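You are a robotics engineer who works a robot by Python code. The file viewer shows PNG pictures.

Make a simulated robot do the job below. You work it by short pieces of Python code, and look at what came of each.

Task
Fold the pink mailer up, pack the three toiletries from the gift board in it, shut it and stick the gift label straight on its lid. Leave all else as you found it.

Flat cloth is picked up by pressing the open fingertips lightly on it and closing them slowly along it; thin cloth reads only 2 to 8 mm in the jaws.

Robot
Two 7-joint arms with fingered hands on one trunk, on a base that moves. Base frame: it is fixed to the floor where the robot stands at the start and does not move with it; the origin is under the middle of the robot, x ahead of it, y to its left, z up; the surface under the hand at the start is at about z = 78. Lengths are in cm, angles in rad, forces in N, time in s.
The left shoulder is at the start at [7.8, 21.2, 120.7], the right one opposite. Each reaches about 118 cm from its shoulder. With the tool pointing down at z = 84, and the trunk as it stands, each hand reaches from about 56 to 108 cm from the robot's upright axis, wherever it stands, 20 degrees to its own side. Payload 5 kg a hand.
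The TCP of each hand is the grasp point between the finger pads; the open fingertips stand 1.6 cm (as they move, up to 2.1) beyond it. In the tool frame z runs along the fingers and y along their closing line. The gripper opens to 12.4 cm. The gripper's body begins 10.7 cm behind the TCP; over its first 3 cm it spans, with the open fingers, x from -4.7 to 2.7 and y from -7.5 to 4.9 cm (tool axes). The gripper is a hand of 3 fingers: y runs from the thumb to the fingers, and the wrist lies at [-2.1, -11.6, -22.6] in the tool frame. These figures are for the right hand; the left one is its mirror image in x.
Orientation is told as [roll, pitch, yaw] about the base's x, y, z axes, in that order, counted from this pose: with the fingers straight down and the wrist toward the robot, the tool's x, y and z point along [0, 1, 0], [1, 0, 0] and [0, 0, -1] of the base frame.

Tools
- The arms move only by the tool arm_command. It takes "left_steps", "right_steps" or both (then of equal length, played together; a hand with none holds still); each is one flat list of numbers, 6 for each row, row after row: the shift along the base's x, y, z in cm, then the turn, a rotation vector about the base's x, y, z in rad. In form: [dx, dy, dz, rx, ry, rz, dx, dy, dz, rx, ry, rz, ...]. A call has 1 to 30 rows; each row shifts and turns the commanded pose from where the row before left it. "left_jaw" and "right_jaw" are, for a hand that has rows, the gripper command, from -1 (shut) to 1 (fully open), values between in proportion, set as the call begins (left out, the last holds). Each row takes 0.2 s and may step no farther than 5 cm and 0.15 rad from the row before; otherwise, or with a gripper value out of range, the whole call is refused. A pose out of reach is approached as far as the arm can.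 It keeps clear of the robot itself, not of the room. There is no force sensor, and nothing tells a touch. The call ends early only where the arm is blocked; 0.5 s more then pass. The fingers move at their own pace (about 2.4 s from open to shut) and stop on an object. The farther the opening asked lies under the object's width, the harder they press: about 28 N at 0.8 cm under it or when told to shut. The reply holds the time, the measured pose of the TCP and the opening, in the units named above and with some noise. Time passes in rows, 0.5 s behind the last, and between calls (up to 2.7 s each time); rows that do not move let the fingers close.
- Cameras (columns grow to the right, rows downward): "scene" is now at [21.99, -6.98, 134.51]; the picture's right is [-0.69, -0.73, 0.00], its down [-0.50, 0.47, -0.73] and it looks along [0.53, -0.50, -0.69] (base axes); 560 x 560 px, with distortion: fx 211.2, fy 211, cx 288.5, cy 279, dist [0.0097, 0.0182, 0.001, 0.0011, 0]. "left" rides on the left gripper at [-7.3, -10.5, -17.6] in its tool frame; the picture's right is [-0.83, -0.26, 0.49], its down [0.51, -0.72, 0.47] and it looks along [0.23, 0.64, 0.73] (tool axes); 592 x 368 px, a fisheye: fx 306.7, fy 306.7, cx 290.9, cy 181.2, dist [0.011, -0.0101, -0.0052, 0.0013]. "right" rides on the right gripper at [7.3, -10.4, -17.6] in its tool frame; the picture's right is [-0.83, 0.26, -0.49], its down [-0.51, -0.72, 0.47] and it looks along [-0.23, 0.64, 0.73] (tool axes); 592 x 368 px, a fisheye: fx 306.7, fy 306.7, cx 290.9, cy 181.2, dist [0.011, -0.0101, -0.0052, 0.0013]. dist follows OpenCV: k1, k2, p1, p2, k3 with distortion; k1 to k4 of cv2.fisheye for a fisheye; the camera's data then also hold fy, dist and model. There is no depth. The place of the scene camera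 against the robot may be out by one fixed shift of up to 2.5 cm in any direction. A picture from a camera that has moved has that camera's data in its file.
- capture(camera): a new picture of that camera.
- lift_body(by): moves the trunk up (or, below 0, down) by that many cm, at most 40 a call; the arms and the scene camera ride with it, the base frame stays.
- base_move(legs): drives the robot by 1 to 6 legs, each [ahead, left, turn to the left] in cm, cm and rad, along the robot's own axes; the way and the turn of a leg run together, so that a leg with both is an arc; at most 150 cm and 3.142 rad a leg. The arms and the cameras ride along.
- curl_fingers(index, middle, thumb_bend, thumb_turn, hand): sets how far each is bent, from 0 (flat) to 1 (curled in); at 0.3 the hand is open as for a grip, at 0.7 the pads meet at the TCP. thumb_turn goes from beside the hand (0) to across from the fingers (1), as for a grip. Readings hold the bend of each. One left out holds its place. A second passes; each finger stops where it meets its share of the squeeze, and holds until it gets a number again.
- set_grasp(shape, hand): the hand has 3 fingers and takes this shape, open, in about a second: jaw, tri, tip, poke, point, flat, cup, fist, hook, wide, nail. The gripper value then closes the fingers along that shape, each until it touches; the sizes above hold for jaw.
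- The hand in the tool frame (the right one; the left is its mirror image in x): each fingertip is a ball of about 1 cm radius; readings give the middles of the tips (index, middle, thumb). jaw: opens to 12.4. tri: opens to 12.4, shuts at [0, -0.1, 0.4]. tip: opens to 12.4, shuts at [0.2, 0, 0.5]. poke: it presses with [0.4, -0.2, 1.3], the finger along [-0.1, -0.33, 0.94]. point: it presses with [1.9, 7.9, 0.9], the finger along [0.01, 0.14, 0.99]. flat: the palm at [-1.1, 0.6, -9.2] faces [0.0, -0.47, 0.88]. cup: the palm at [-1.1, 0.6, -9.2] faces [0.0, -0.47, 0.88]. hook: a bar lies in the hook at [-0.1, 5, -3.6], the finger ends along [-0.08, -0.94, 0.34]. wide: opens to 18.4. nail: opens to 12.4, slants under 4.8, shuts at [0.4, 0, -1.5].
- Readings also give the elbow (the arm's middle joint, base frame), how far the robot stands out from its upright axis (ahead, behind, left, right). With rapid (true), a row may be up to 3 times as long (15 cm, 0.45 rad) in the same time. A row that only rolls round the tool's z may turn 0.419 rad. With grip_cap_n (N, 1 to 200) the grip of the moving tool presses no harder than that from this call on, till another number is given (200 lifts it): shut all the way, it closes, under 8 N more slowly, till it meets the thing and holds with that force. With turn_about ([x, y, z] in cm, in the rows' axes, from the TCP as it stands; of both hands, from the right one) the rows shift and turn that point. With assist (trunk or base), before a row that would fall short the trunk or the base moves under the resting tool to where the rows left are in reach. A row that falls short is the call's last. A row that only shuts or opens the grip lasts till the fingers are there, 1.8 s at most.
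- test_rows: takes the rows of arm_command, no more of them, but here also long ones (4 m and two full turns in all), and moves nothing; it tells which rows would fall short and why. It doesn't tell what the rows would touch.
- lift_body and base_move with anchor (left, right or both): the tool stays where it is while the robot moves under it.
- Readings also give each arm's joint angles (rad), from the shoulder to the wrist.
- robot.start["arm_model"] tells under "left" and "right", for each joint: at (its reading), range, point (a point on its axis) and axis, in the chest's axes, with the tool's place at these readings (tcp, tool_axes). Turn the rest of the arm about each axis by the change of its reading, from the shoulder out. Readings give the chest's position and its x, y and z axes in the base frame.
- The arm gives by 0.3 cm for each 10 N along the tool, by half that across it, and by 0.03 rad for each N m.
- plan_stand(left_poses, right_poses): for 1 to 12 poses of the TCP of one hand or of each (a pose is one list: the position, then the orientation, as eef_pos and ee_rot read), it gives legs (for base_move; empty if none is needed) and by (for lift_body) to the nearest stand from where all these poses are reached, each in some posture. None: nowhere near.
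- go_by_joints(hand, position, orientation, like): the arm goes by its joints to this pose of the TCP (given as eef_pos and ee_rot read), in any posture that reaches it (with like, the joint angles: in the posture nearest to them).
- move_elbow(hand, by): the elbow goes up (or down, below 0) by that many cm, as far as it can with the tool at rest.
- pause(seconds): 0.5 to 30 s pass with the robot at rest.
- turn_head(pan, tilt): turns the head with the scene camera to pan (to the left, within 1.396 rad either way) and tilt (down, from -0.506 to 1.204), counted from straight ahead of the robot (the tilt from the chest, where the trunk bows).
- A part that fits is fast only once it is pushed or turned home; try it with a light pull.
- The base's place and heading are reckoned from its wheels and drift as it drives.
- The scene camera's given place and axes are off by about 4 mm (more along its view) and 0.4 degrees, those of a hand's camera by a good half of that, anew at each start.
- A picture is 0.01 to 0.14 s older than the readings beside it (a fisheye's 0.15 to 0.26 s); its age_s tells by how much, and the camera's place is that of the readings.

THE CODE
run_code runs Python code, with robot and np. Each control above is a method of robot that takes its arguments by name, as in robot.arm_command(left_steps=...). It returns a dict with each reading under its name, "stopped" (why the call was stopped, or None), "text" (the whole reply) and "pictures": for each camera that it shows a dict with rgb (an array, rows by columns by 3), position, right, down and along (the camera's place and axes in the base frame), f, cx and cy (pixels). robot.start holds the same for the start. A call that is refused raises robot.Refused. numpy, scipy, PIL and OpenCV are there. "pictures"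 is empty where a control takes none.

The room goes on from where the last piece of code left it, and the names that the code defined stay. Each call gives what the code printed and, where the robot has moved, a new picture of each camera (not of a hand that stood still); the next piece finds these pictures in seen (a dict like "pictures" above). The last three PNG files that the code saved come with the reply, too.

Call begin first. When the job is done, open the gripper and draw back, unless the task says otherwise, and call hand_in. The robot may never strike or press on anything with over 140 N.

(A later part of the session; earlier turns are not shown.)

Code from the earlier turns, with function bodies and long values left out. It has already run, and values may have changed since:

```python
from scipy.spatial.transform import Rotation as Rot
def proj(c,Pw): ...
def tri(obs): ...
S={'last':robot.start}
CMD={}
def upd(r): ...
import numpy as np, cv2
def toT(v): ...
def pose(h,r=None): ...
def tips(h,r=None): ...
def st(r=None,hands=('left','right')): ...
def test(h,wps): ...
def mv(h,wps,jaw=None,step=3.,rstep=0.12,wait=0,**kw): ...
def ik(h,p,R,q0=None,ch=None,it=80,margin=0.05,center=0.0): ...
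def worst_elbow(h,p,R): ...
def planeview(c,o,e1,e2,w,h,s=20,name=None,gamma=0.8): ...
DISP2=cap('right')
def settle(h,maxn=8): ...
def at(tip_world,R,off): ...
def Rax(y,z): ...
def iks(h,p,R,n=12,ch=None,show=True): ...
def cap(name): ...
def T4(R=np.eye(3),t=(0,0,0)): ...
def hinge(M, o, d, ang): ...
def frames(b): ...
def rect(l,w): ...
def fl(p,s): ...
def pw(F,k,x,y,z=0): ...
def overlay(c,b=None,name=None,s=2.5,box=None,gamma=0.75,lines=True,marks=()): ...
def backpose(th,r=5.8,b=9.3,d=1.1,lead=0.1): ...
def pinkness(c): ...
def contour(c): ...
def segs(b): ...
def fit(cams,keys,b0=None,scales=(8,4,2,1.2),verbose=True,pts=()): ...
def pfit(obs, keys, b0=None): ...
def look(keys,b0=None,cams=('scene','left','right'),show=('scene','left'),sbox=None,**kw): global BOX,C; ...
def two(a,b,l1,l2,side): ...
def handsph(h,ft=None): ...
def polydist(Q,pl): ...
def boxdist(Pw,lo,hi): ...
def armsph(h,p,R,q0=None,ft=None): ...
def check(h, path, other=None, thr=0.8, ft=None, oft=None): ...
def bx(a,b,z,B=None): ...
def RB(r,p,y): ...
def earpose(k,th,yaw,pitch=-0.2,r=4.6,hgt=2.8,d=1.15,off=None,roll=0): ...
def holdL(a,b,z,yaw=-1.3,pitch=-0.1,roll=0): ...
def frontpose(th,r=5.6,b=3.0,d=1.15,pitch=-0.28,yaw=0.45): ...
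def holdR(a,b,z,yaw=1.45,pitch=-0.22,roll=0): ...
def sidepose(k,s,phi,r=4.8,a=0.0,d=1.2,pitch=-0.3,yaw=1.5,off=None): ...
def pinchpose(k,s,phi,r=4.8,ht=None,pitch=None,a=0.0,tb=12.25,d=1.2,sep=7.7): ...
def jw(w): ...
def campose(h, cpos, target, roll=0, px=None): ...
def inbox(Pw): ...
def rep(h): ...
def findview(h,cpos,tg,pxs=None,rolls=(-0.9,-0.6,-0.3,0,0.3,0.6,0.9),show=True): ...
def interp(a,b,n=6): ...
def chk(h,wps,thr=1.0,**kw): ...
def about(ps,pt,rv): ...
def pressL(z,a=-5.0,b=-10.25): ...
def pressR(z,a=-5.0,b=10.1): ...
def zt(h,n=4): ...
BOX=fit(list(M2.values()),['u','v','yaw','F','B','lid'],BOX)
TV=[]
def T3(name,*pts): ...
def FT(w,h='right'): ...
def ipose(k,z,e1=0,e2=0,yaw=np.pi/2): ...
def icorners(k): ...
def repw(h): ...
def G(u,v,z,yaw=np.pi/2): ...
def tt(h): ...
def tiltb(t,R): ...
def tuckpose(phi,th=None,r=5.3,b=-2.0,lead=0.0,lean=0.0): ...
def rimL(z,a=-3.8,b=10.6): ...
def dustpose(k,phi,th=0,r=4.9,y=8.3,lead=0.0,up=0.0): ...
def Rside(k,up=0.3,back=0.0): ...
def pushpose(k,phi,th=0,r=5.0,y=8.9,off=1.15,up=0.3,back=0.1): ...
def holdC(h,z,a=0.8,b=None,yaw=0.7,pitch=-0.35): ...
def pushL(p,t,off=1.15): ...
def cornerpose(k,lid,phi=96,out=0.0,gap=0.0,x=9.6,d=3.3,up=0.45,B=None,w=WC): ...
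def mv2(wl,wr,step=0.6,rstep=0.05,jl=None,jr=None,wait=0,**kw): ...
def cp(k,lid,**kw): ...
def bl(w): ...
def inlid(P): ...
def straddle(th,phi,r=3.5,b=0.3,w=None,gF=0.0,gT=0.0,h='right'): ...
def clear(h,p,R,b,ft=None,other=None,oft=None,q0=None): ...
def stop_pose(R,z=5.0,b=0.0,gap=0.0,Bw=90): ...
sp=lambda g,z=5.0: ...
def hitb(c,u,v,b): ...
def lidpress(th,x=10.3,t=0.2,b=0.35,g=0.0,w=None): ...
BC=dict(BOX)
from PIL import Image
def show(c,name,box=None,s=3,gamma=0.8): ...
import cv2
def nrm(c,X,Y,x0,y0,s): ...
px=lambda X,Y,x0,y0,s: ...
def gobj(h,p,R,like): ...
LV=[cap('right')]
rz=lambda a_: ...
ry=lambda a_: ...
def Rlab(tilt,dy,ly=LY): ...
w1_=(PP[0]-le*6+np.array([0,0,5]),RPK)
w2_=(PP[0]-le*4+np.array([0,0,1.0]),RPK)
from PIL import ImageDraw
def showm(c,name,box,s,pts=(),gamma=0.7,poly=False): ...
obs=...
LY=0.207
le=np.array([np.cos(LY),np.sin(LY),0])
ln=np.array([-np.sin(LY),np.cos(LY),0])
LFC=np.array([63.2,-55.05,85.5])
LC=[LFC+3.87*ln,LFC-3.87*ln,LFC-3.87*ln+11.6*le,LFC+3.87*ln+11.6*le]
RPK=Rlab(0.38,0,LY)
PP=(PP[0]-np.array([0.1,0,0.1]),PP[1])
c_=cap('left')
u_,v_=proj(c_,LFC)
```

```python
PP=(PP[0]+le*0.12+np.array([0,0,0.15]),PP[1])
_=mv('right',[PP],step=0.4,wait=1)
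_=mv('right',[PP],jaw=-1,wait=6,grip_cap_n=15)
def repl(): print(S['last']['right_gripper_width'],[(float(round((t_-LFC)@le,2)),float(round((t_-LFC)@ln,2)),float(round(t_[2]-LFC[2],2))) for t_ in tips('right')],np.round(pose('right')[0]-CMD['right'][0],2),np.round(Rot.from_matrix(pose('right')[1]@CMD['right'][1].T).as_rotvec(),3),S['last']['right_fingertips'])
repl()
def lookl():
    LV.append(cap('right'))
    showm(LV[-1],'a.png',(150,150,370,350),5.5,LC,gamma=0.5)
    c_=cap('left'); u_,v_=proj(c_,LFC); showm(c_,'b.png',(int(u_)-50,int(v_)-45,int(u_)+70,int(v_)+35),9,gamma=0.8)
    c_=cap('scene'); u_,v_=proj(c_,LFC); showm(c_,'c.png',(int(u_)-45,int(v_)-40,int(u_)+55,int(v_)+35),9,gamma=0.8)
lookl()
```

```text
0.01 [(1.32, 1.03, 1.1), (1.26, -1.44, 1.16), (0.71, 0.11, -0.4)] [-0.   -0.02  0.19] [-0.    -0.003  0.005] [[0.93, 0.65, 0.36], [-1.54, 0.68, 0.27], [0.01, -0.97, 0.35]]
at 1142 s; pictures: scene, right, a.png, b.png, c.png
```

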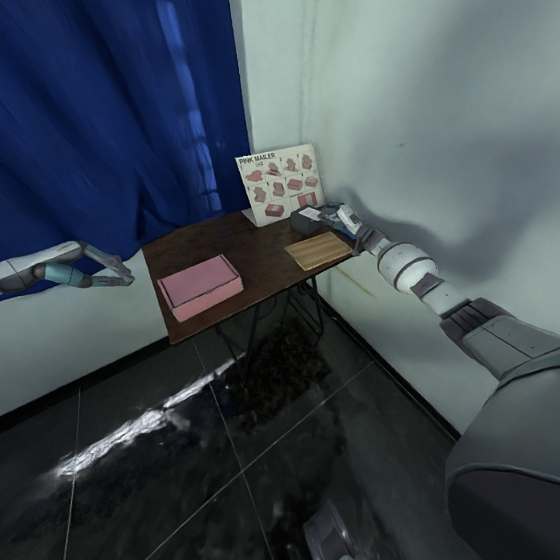

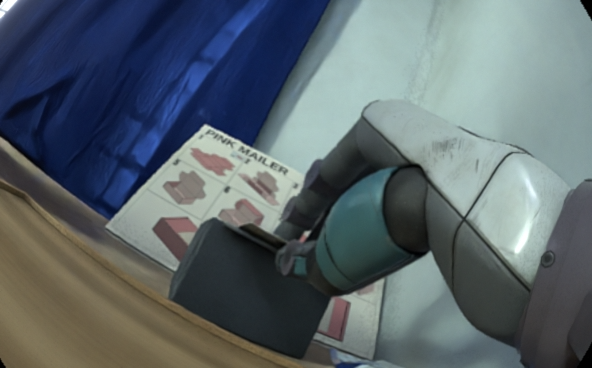

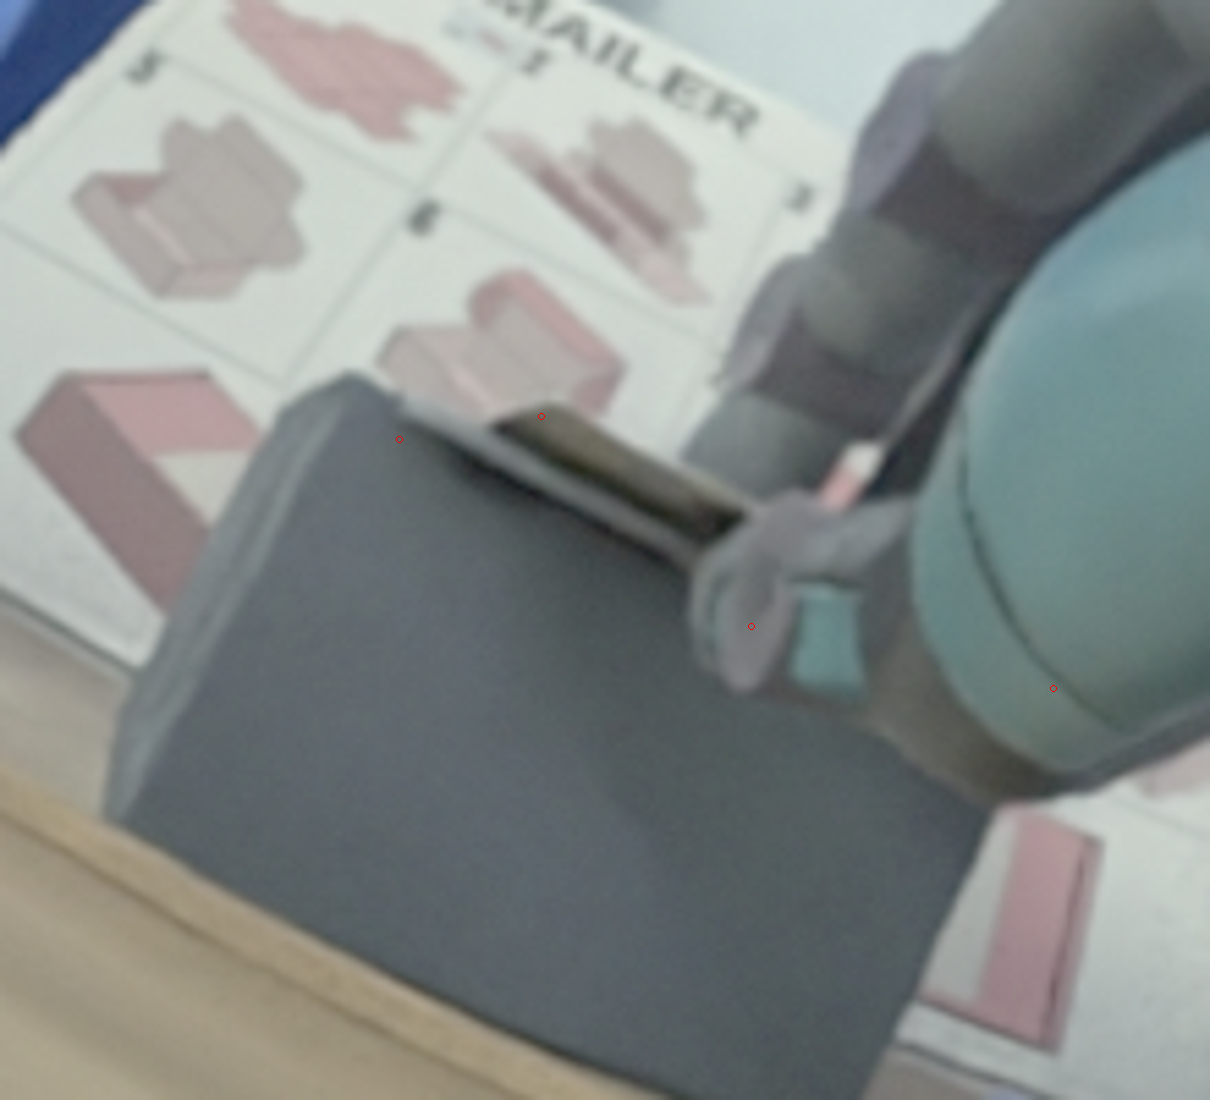

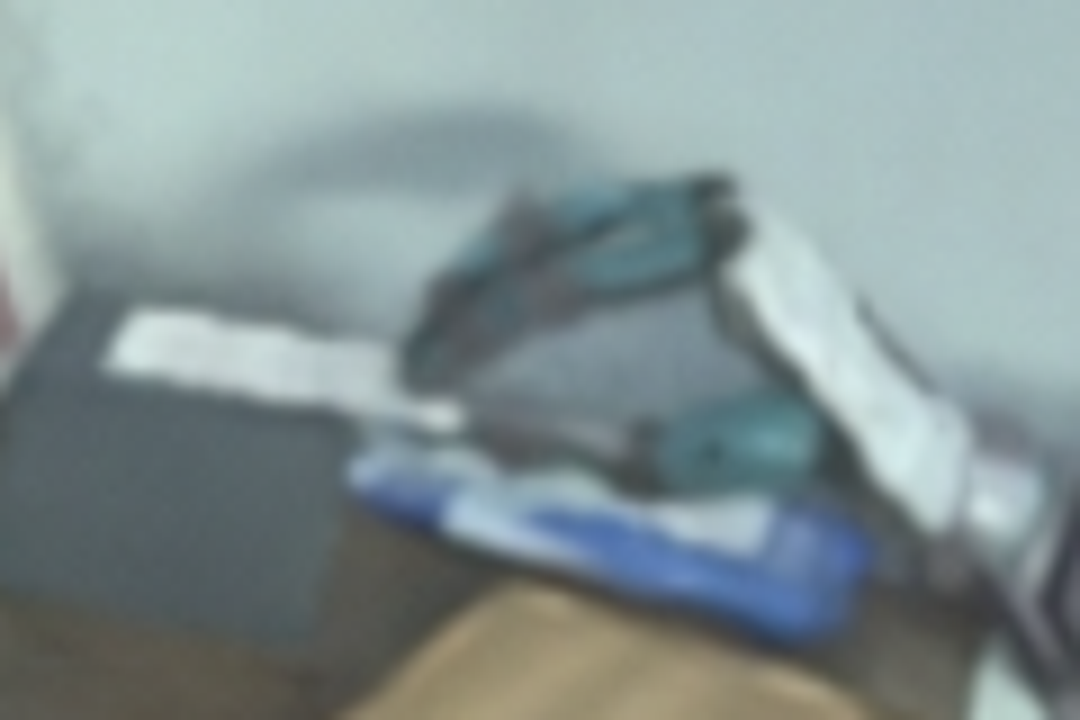

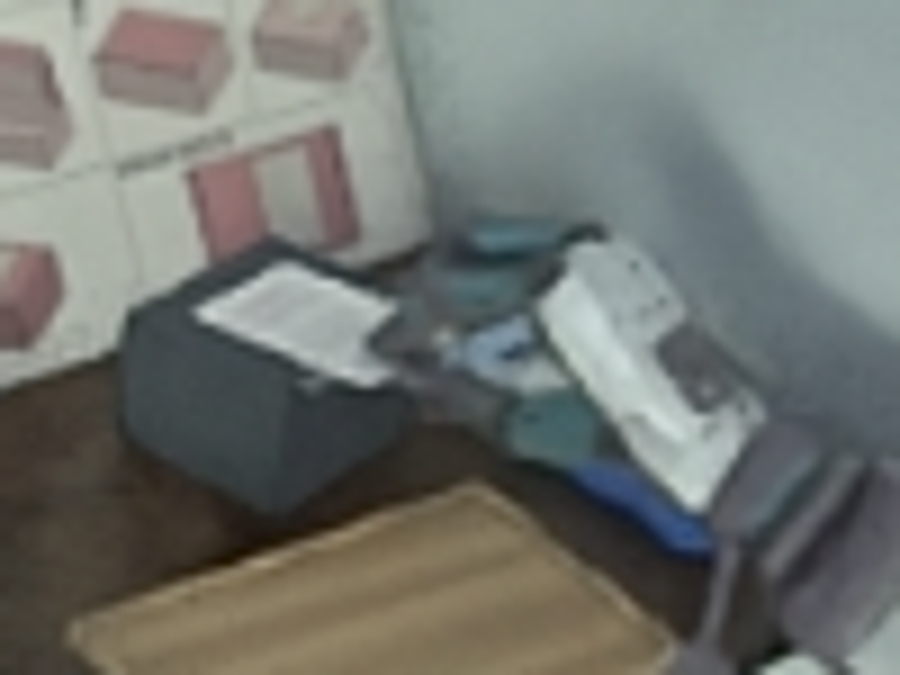

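```python
_=mv('right',[(PP[0]+np.array([0,0,0.8])+le*0.05,RPK),(PP[0]+np.array([0,0,1.5])+le*0.15,RPK)],step=0.2,wait=3)
repl(); lookl()
```

```text
0.01 [(1.61, 0.87, 2.37), (1.6, -1.52, 2.47), (0.89, -0.01, 1.09)] [ 0.09 -0.09  0.  ] [-0.002  0.     0.004] [[0.85, 0.64, 0.44], [-1.54, 0.72, 0.38], [-0.03, -0.82, 0.24]]
at 1148 s; pictures: scene, right, a.png, b.png, c.png
```

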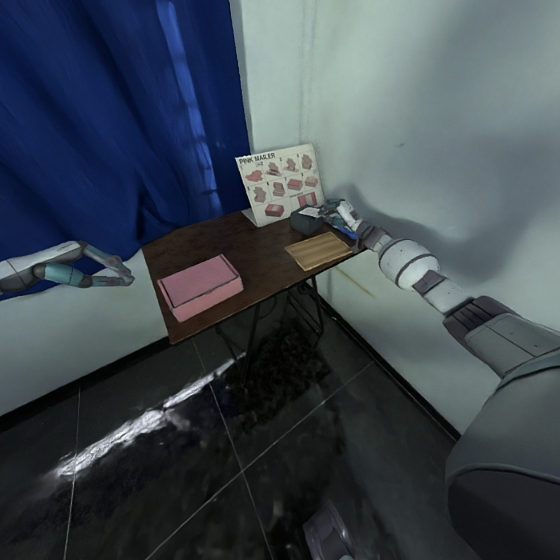

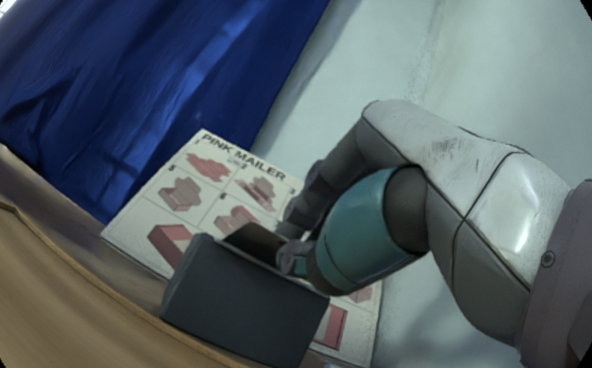

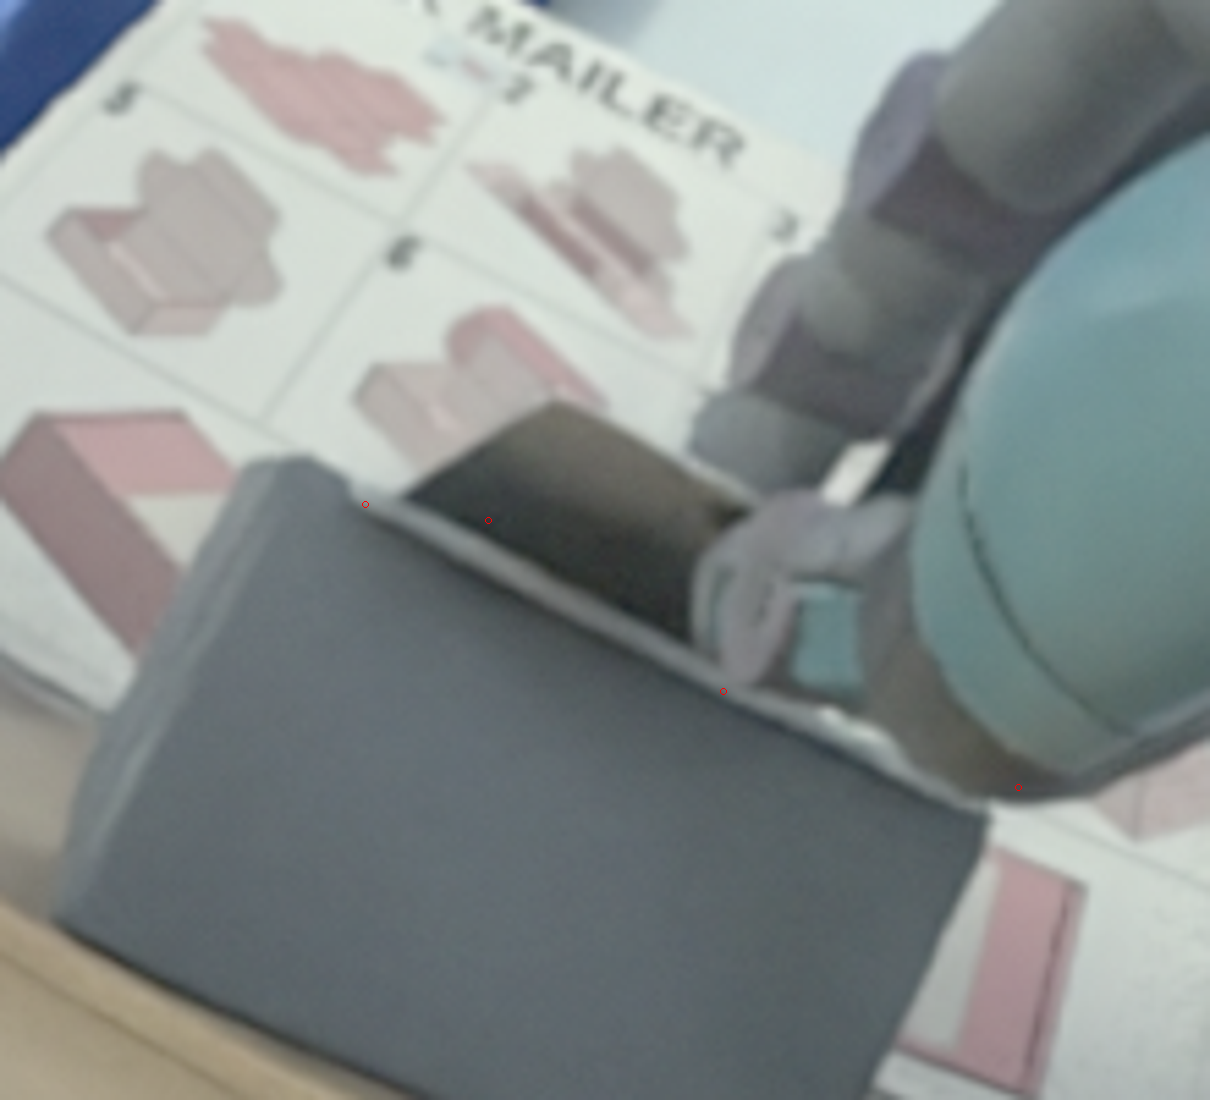

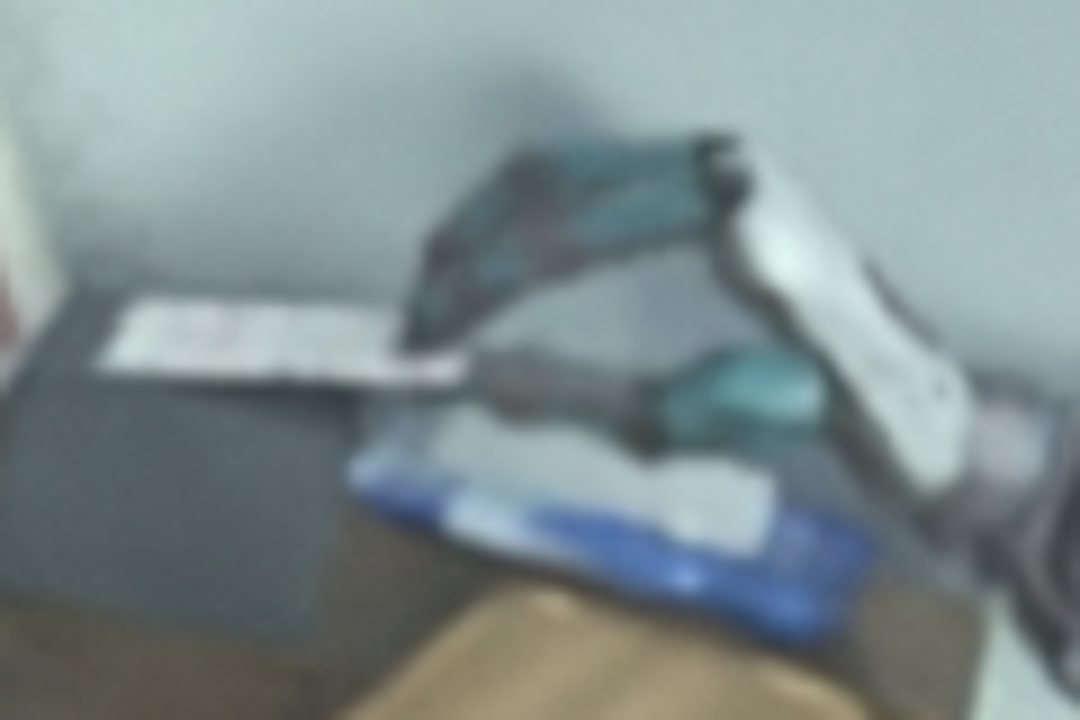

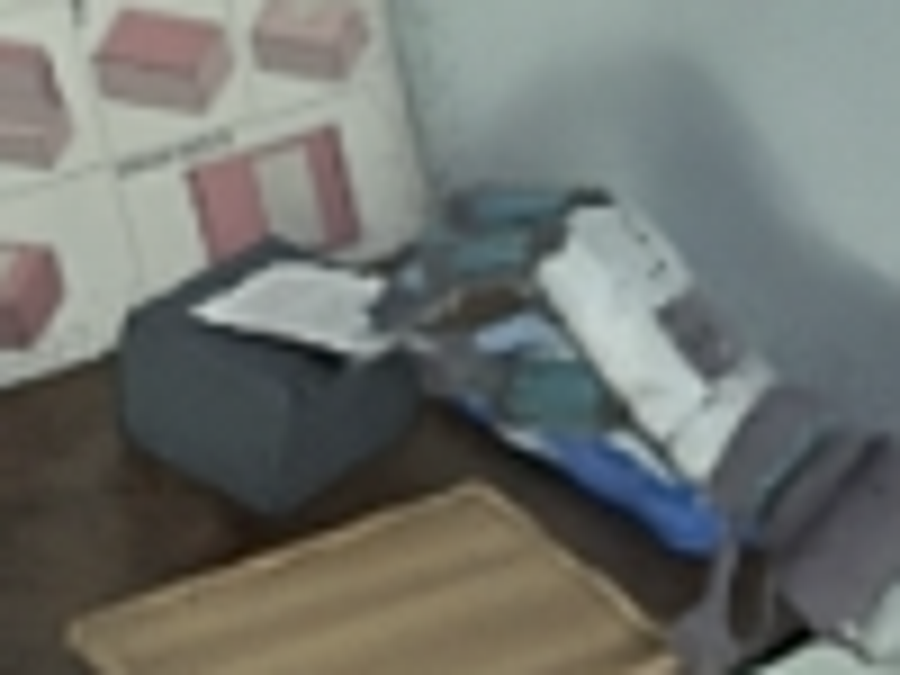

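```python
_=mv('right',[(PP[0]+np.array([0,0,2.5])+le*0.3,RPK),(PP[0]+np.array([0,0,3.5])+le*0.55,RPK),(PP[0]+np.array([0,0,4.5])+le*0.8,RPK)],step=0.25,wait=3)
repl(); lookl()
```

```text
0.05 [(2.08, 0.94, 5.53), (2.09, -1.6, 5.65), (1.29, 0.09, 4.15)] [-0.06 -0.08  0.16] [-0.003  0.002  0.001] [[0.89, 0.63, 0.4], [-1.65, 0.73, 0.36], [0.04, -0.95, 0.18]]
at 1155 s; pictures: scene, right, a.png, b.png, c.png
```

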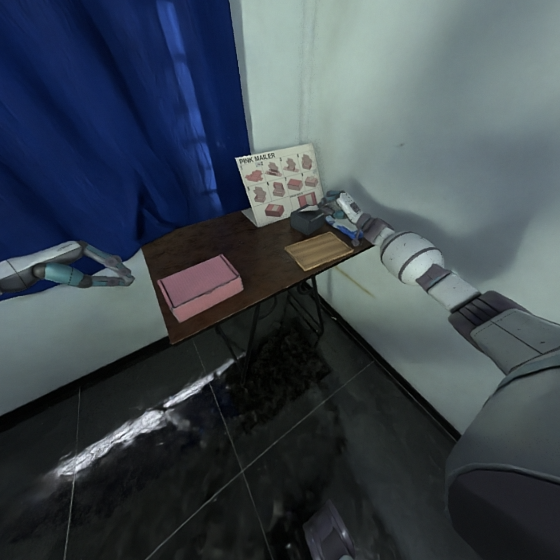

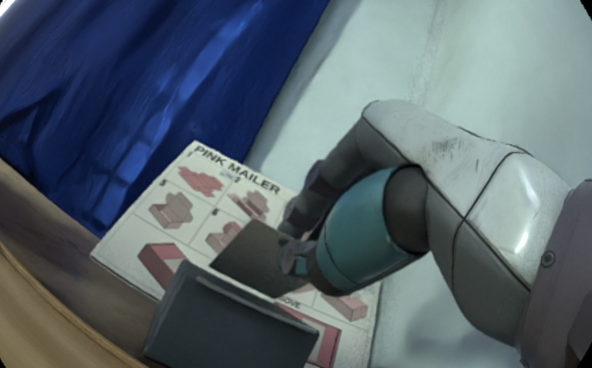

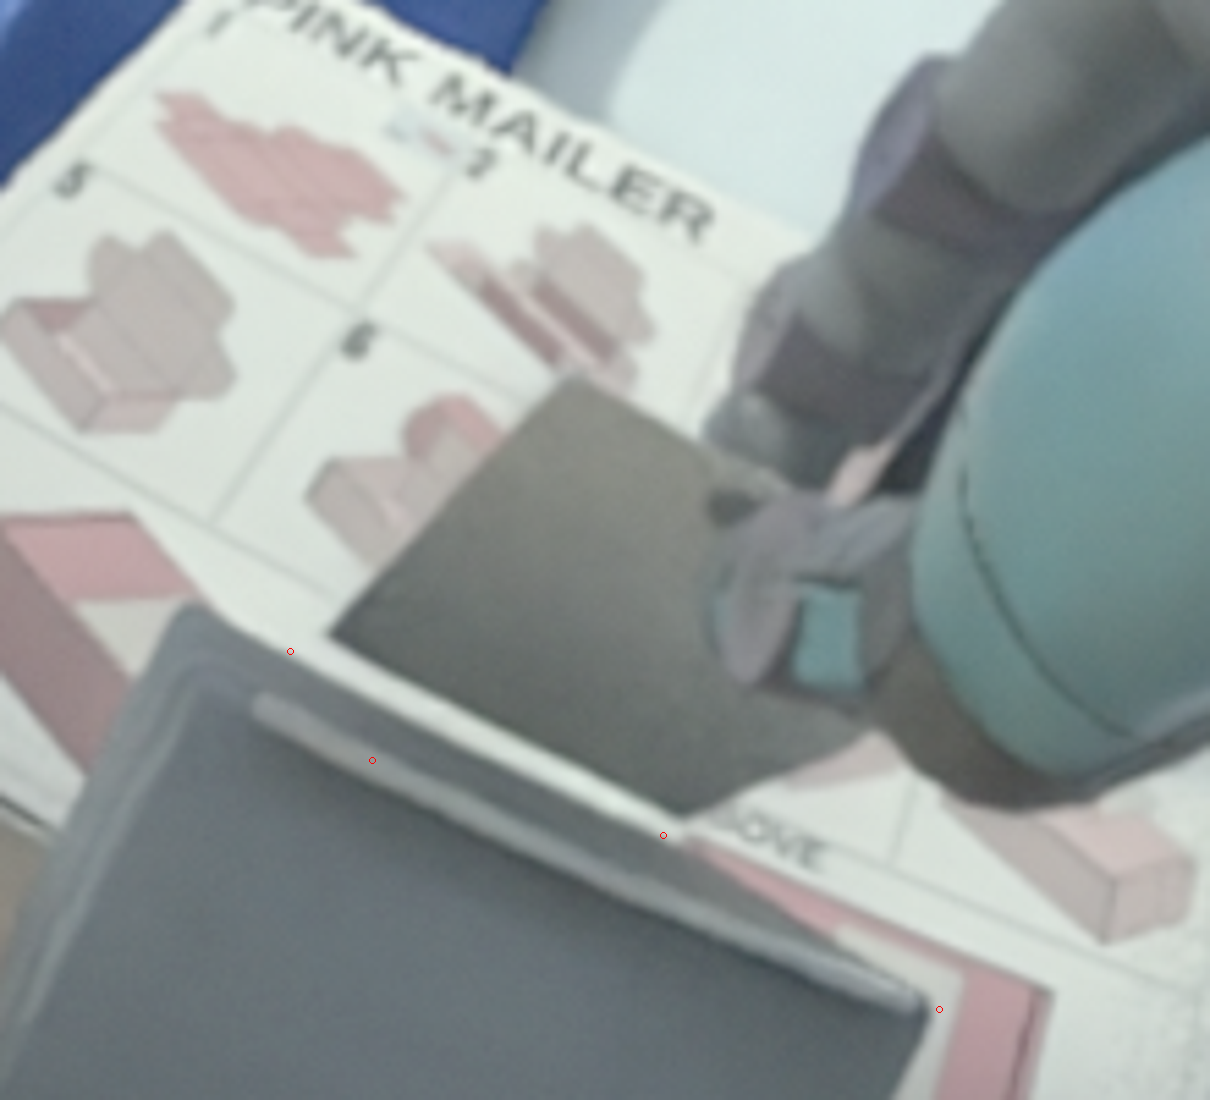

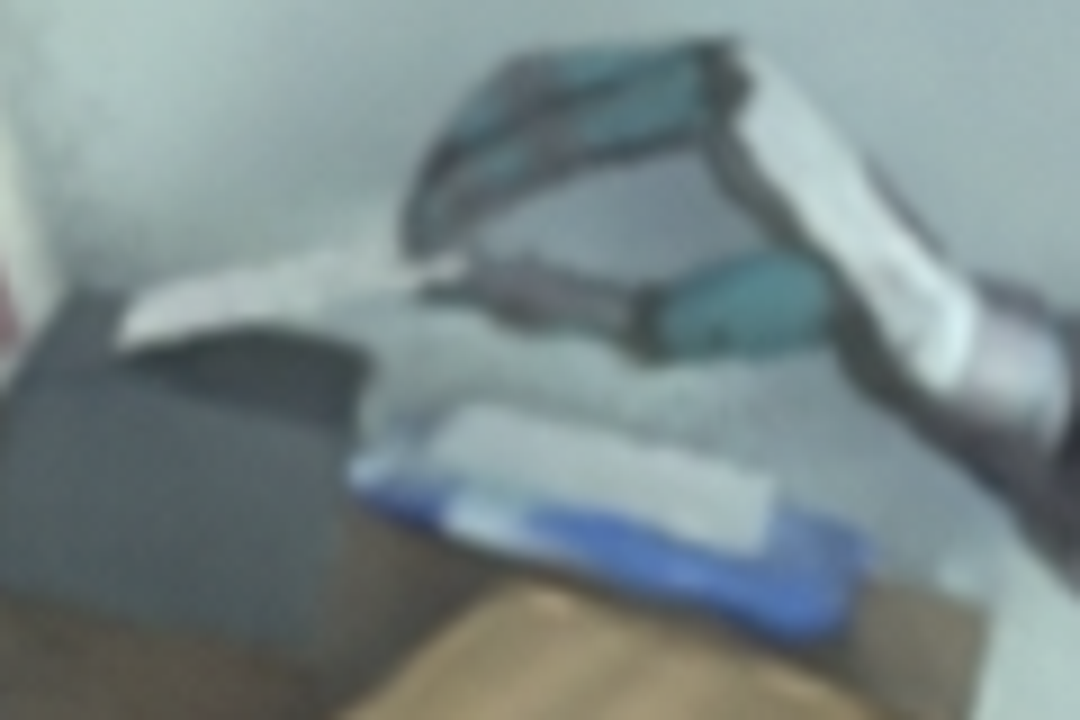

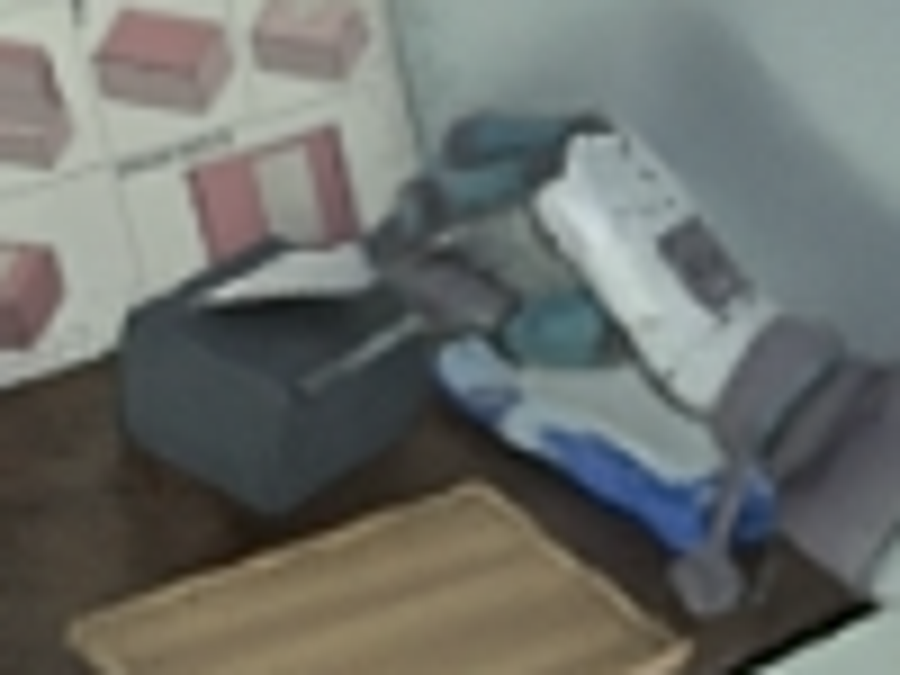

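```python
pR=CMD['right'][0]
wps=[(pR+np.array([0,0,4.]),RPK),(pR+np.array([-4,4,7.]),RPK),(np.array([57,-35,97.]),Rlab(0.38,0,0.15)),(np.array([55,-18,97.]),Rlab(0.36,0,0.08)),(np.array([53.5,-0.5,94.]),Rlab(0.33,0,0.045)),(np.array([53.5,-0.5,88.]),Rlab(0.27,0,0.045))]
test('right',wps)
for w_ in wps[:4]:
    r_=mv('right',[w_],step=1.2,rstep=0.04)
    print(np.round(pose('right')[0],1),S['last']['right_joint angles'],np.round(toT(S['last']['right_elbow'])))
    if r_['stopped']: break
_=upd(robot.turn_head(pan=0.0,tilt=0.85))
_=upd(robot.pause(seconds=0.7))
show(cap('left'),'a.png',s=2.5); show(cap('right'),'b.png',s=2.5)
```

```text
every row is in reach
right fingertips at the last pose, as now bent (base frame): [[52.4, -13.3, 88.7], [51.9, -15.7, 88.7], [51.7, -14.0, 87.2]]
[ 64.7 -54.7  94.6] [0.77, 0.939, -0.047, 1.218, -0.126, 0.532, 1.103] [ -1. -48.  94.]
[ 60.7 -50.6  97.4] [0.579, 0.965, 0.084, 1.461, -0.086, 0.398, 1.094] [ -7. -49.  94.]
[ 57.2 -34.8  97.1] [0.443, 0.778, 0.136, 1.874, -0.136, 0.04, 0.949] [-11. -43.  87.]
[ 55.  -18.2  97.2] [0.476, 0.492, -0.012, 2.119, -0.377, -0.239, 0.848] [-10. -32.  79.]
at 1171 s; pictures: scene, right, a.png, b.png
```

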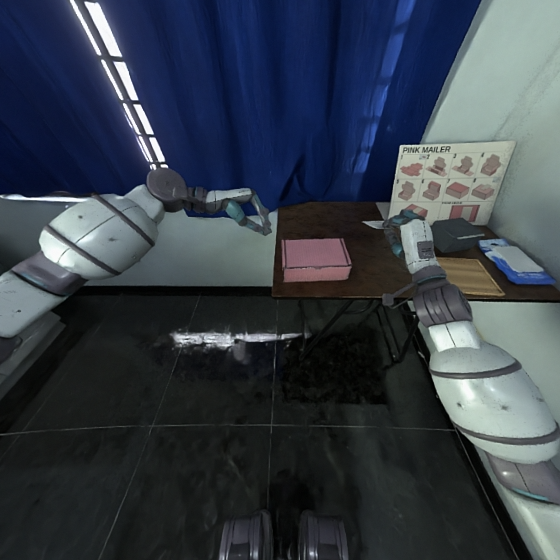

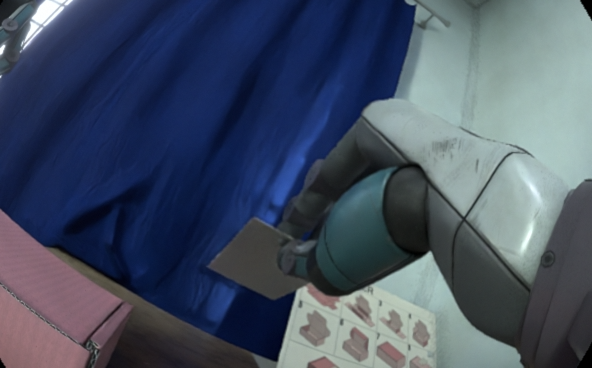

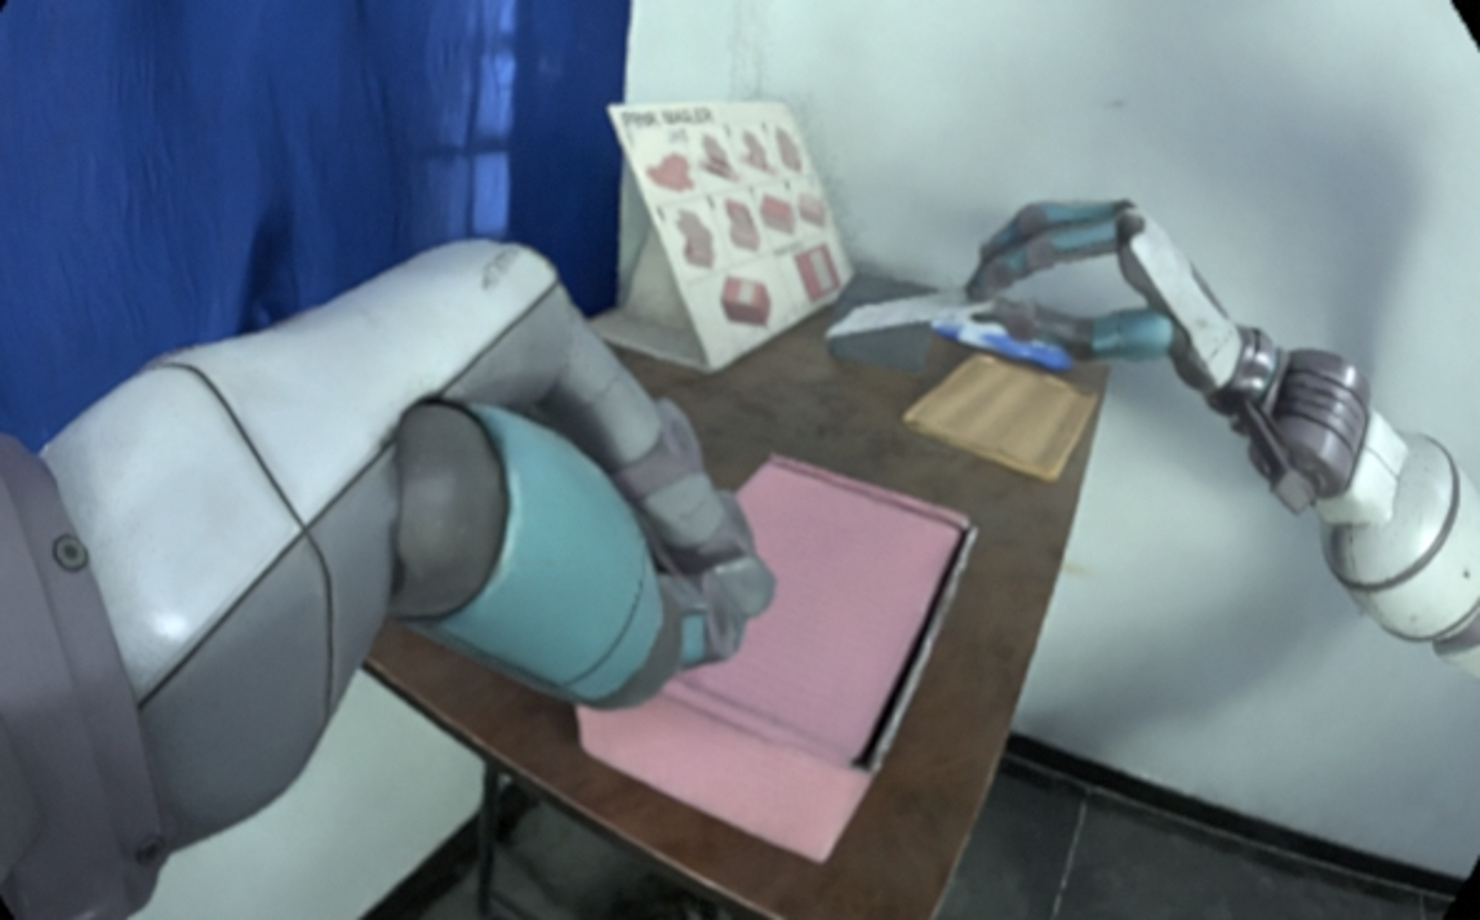

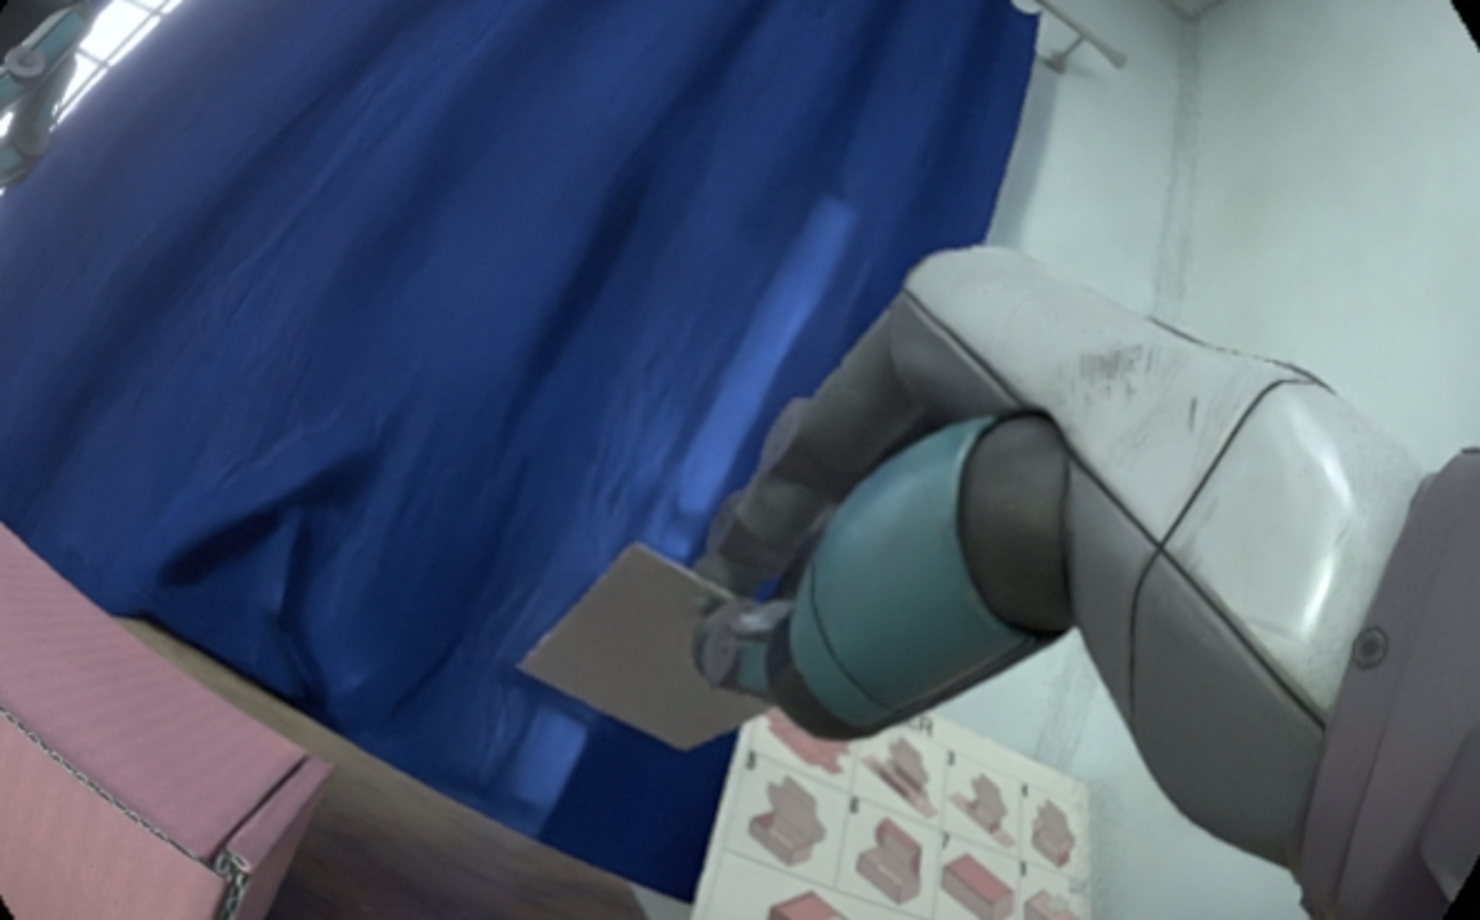

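```python
BOX.update(BC)
def simcam(h,p,R):
    c0=cap(h) if h not in SIM else SIM[h][0]
    if h not in SIM: SIM[h]=(c0,pose(h))
    p0_,R0_=SIM[h][1]; D_=R@R0_.T; c=dict(c0); c.pop('_ct',None)
    c['position']=p+D_@(np.array(c0['position'])-p0_)
    for k in ('right','down','along'): c[k]=D_@np.array(c0[k])
    return c
SIM={}
LT=[bx(5.9,1.9,7.3),bx(5.9,-5.9,7.3),bx(-5.7,-5.9,7.3),bx(-5.7,1.9,7.3),bx(6.8,9.7,7.3),bx(-6.3,9.7,7.3)]
for rl_,pt_,yw_ in [(-0.5,-0.15,-1.0),(-0.3,0,-1.0),(-0.3,0,-1.3),(-0.4,-0.2,-1.2),(-0.2,0.1,-0.8)]:
  for tp in [(4.8,-2,8.8),(10,0,14)]:
    R=RB(rl_,pt_,yw_); p_=bx(*tp); c_=simcam('left',p_,R)
    o_=ik('left',p_,R)
    print((rl_,pt_,yw_),tp,np.round(inbox(c_['position'])),[tuple(int(x_) for x_ in proj(c_,P_)) for P_ in LT],np.round(o_[0],2),round(o_[1],2))
```

```text
(-0.5, -0.15, -1.0) (4.8, -2, 8.8) [-1. 10. 26.] [(254, 297), (289, 217), (429, 241), (424, 332), (194, 394), (413, 452)] [ 1.59  0.33 -1.05  1.2   1.69 -1.03 -0.26] 0.01
(-0.5, -0.15, -1.0) (10, 0, 14) [ 4. 12. 31.] [(332, 320), (351, 247), (465, 266), (466, 340), (293, 406), (464, 431)] [ 1.69  0.28 -1.01  1.02  1.75 -1.13 -0.34] 0.0
(-0.3, 0, -1.0) (4.8, -2, 8.8) [-3.  6. 28.] [(260, 298), (291, 208), (436, 226), (425, 330), (213, 394), (407, 446)] [ 1.69  0.32 -1.18  1.26  1.49 -1.07 -0.09] 0.0
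(-0.3, 0, -1.0) (10, 0, 14) [ 3.  8. 33.] [(343, 305), (361, 226), (480, 240), (477, 323), (307, 391), (468, 415)] [ 1.78  0.28 -1.14  1.09  1.56 -1.15 -0.2 ] 0.0
(-0.3, 0, -1.3) (4.8, -2, 8.8) [ 0.  8. 28.] [(275, 304), (277, 211), (418, 192), (441, 284), (260, 413), (467, 394)] [ 1.71  0.23 -1.13  1.07  1.64 -1.25 -0.49] 0.0
(-0.3, 0, -1.3) (10, 0, 14) [ 5. 10. 33.] [(351, 292), (343, 215), (456, 198), (478, 271), (345, 383), (502, 354)] [ 1.81  0.17 -1.1   0.85  1.69 -1.34 -0.6 ] 0.01
(-0.4, -0.2, -1.2) (4.8, -2, 8.8) [-0. 11. 25.] [(266, 302), (283, 219), (423, 213), (440, 299), (228, 412), (462, 416)] [ 1.6   0.29 -1.03  1.13  1.73 -1.12 -0.51] 0.02
(-0.4, -0.2, -1.2) (10, 0, 14) [ 5. 13. 31.] [(347, 311), (348, 238), (463, 232), (482, 301), (328, 404), (503, 388)] [ 1.71  0.24 -0.99  0.94  1.78 -1.22 -0.59] 0.0
(-0.2, 0.1, -0.8) (4.8, -2, 8.8) [-4.  2. 29.] [(256, 291), (300, 202), (444, 247), (406, 354), (203, 372), (362, 458)] [ 1.75  0.33 -1.27  1.34  1.28 -1.1   0.26] 0.01
(-0.2, 0.1, -0.8) (10, 0, 14) [ 1.  4. 34.] [(341, 303), (374, 223), (494, 259), (468, 347), (293, 379), (436, 435)] [ 1.83  0.29 -1.24  1.18  1.37 -1.15  0.13] 0.0
at 1173 s; pictures: none, as the robot has not moved
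```

```python
RLP=RB(-0.3,0,-1.3); LW=(bx(10,-2,14),RLP)
wl=[(bx(6,10,18),RB(-0.45,-0.1,-1.1)),LW]
chk('left',wl,thr=3,ft=FT(0,'left'),other=CMD['right'],oft=FT(0))
test('left',wl)
_=mv('left',wl,step=2,rstep=0.08,wait=4)
CL0=cap('left')
show(CL0,'a.png',s=2.5)
def topview(c,name,z=7.35,s=45,lines=(),gamma=0.8,ar=(-9,9),br=(-12.5,12.5)):
    A,Bb=np.meshgrid(np.arange(ar[1],ar[0],-1/s)-0.5/s,np.arange(br[1],br[0],-1/s)-0.5/s,indexing='ij')
    av=np.array([np.cos(BOX['yaw']),np.sin(BOX['yaw']),0]); bv=np.array([-av[1],av[0],0])
    P=bx(0,0,z)+A[...,None]*av+Bb[...,None]*bv
    d=P-np.array(c['position']); X=d@np.array(c['right']);Y=d@np.array(c['down']);Z=d@np.array(c['along'])
    if 'fish' in str(c.get('model','')):
        r=np.hypot(X,Y); th=np.arctan2(r,Z); k=c['dist']; td=th*(1+k[0]*th**2+k[1]*th**4+k[2]*th**6+k[3]*th**8)
        U=c['cx']+c['f']*td*X/r; V=c['cy']+c['fy']*td*Y/r
    else:
        x_=X/Z;y_=Y/Z;r2=x_*x_+y_*y_;k=c['dist'];f_=1+k[0]*r2+k[1]*r2*r2+k[4]*r2**3
        U=c['cx']+c['f']*(x_*f_+2*k[2]*x_*y_+k[3]*(r2+2*x_*x_));V=c['cy']+c['fy']*(y_*f_+k[2]*(r2+2*y_*y_)+2*k[3]*x_*y_)
    im=cv2.remap(c['rgb'],U.astype(np.float32),V.astype(np.float32),cv2.INTER_CUBIC)
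    raw=im.copy()
    im=Image.fromarray((255*(im/255.)**gamma).astype(np.uint8)); dr=ImageDraw.Draw(im)
    T_=lambda a_,b_:((br[1]-b_)*s,(ar[1]-a_)*s)
    for a_ in range(int(ar[0])+1,int(ar[1])): dr.line([T_(a_,br[1]),T_(a_,br[1]-0.3)],fill=(255,255,0)); dr.text(T_(a_+0.1,br[1]-0.35),str(a_),fill=(255,255,0))
    for b_ in range(int(br[0]),int(br[1])+1): dr.line([T_(ar[1],b_),T_(ar[1]-0.3,b_)],fill=(255,255,0)); dr.text(T_(ar[1]-0.3,b_+0.1),str(b_),fill=(255,255,0))
    for L in lines: dr.line([T_(*q_) for q_ in L],fill=(0,255,0))
    if name: im.save(name)
    return raw
print(CL0['model'])
_=topview(CL0,'b.png',lines=[[(6.9,9.75),(6.9,-9.75),(-6.3,-9.75),(-6.3,9.75),(6.9,9.75)]])
```

```text
clear:  | q [ 1.82  0.13 -1.1   0.82  1.69 -1.33 -0.6 ]
every row is in reach
left fingertips at the last pose, as now bent (base frame): [[64.7, -17.7, 91.9], [67.2, -17.6, 91.1], [66.1, -17.0, 91.9]]
fisheye
at 1179 s; pictures: scene, left, a.png, b.png
```

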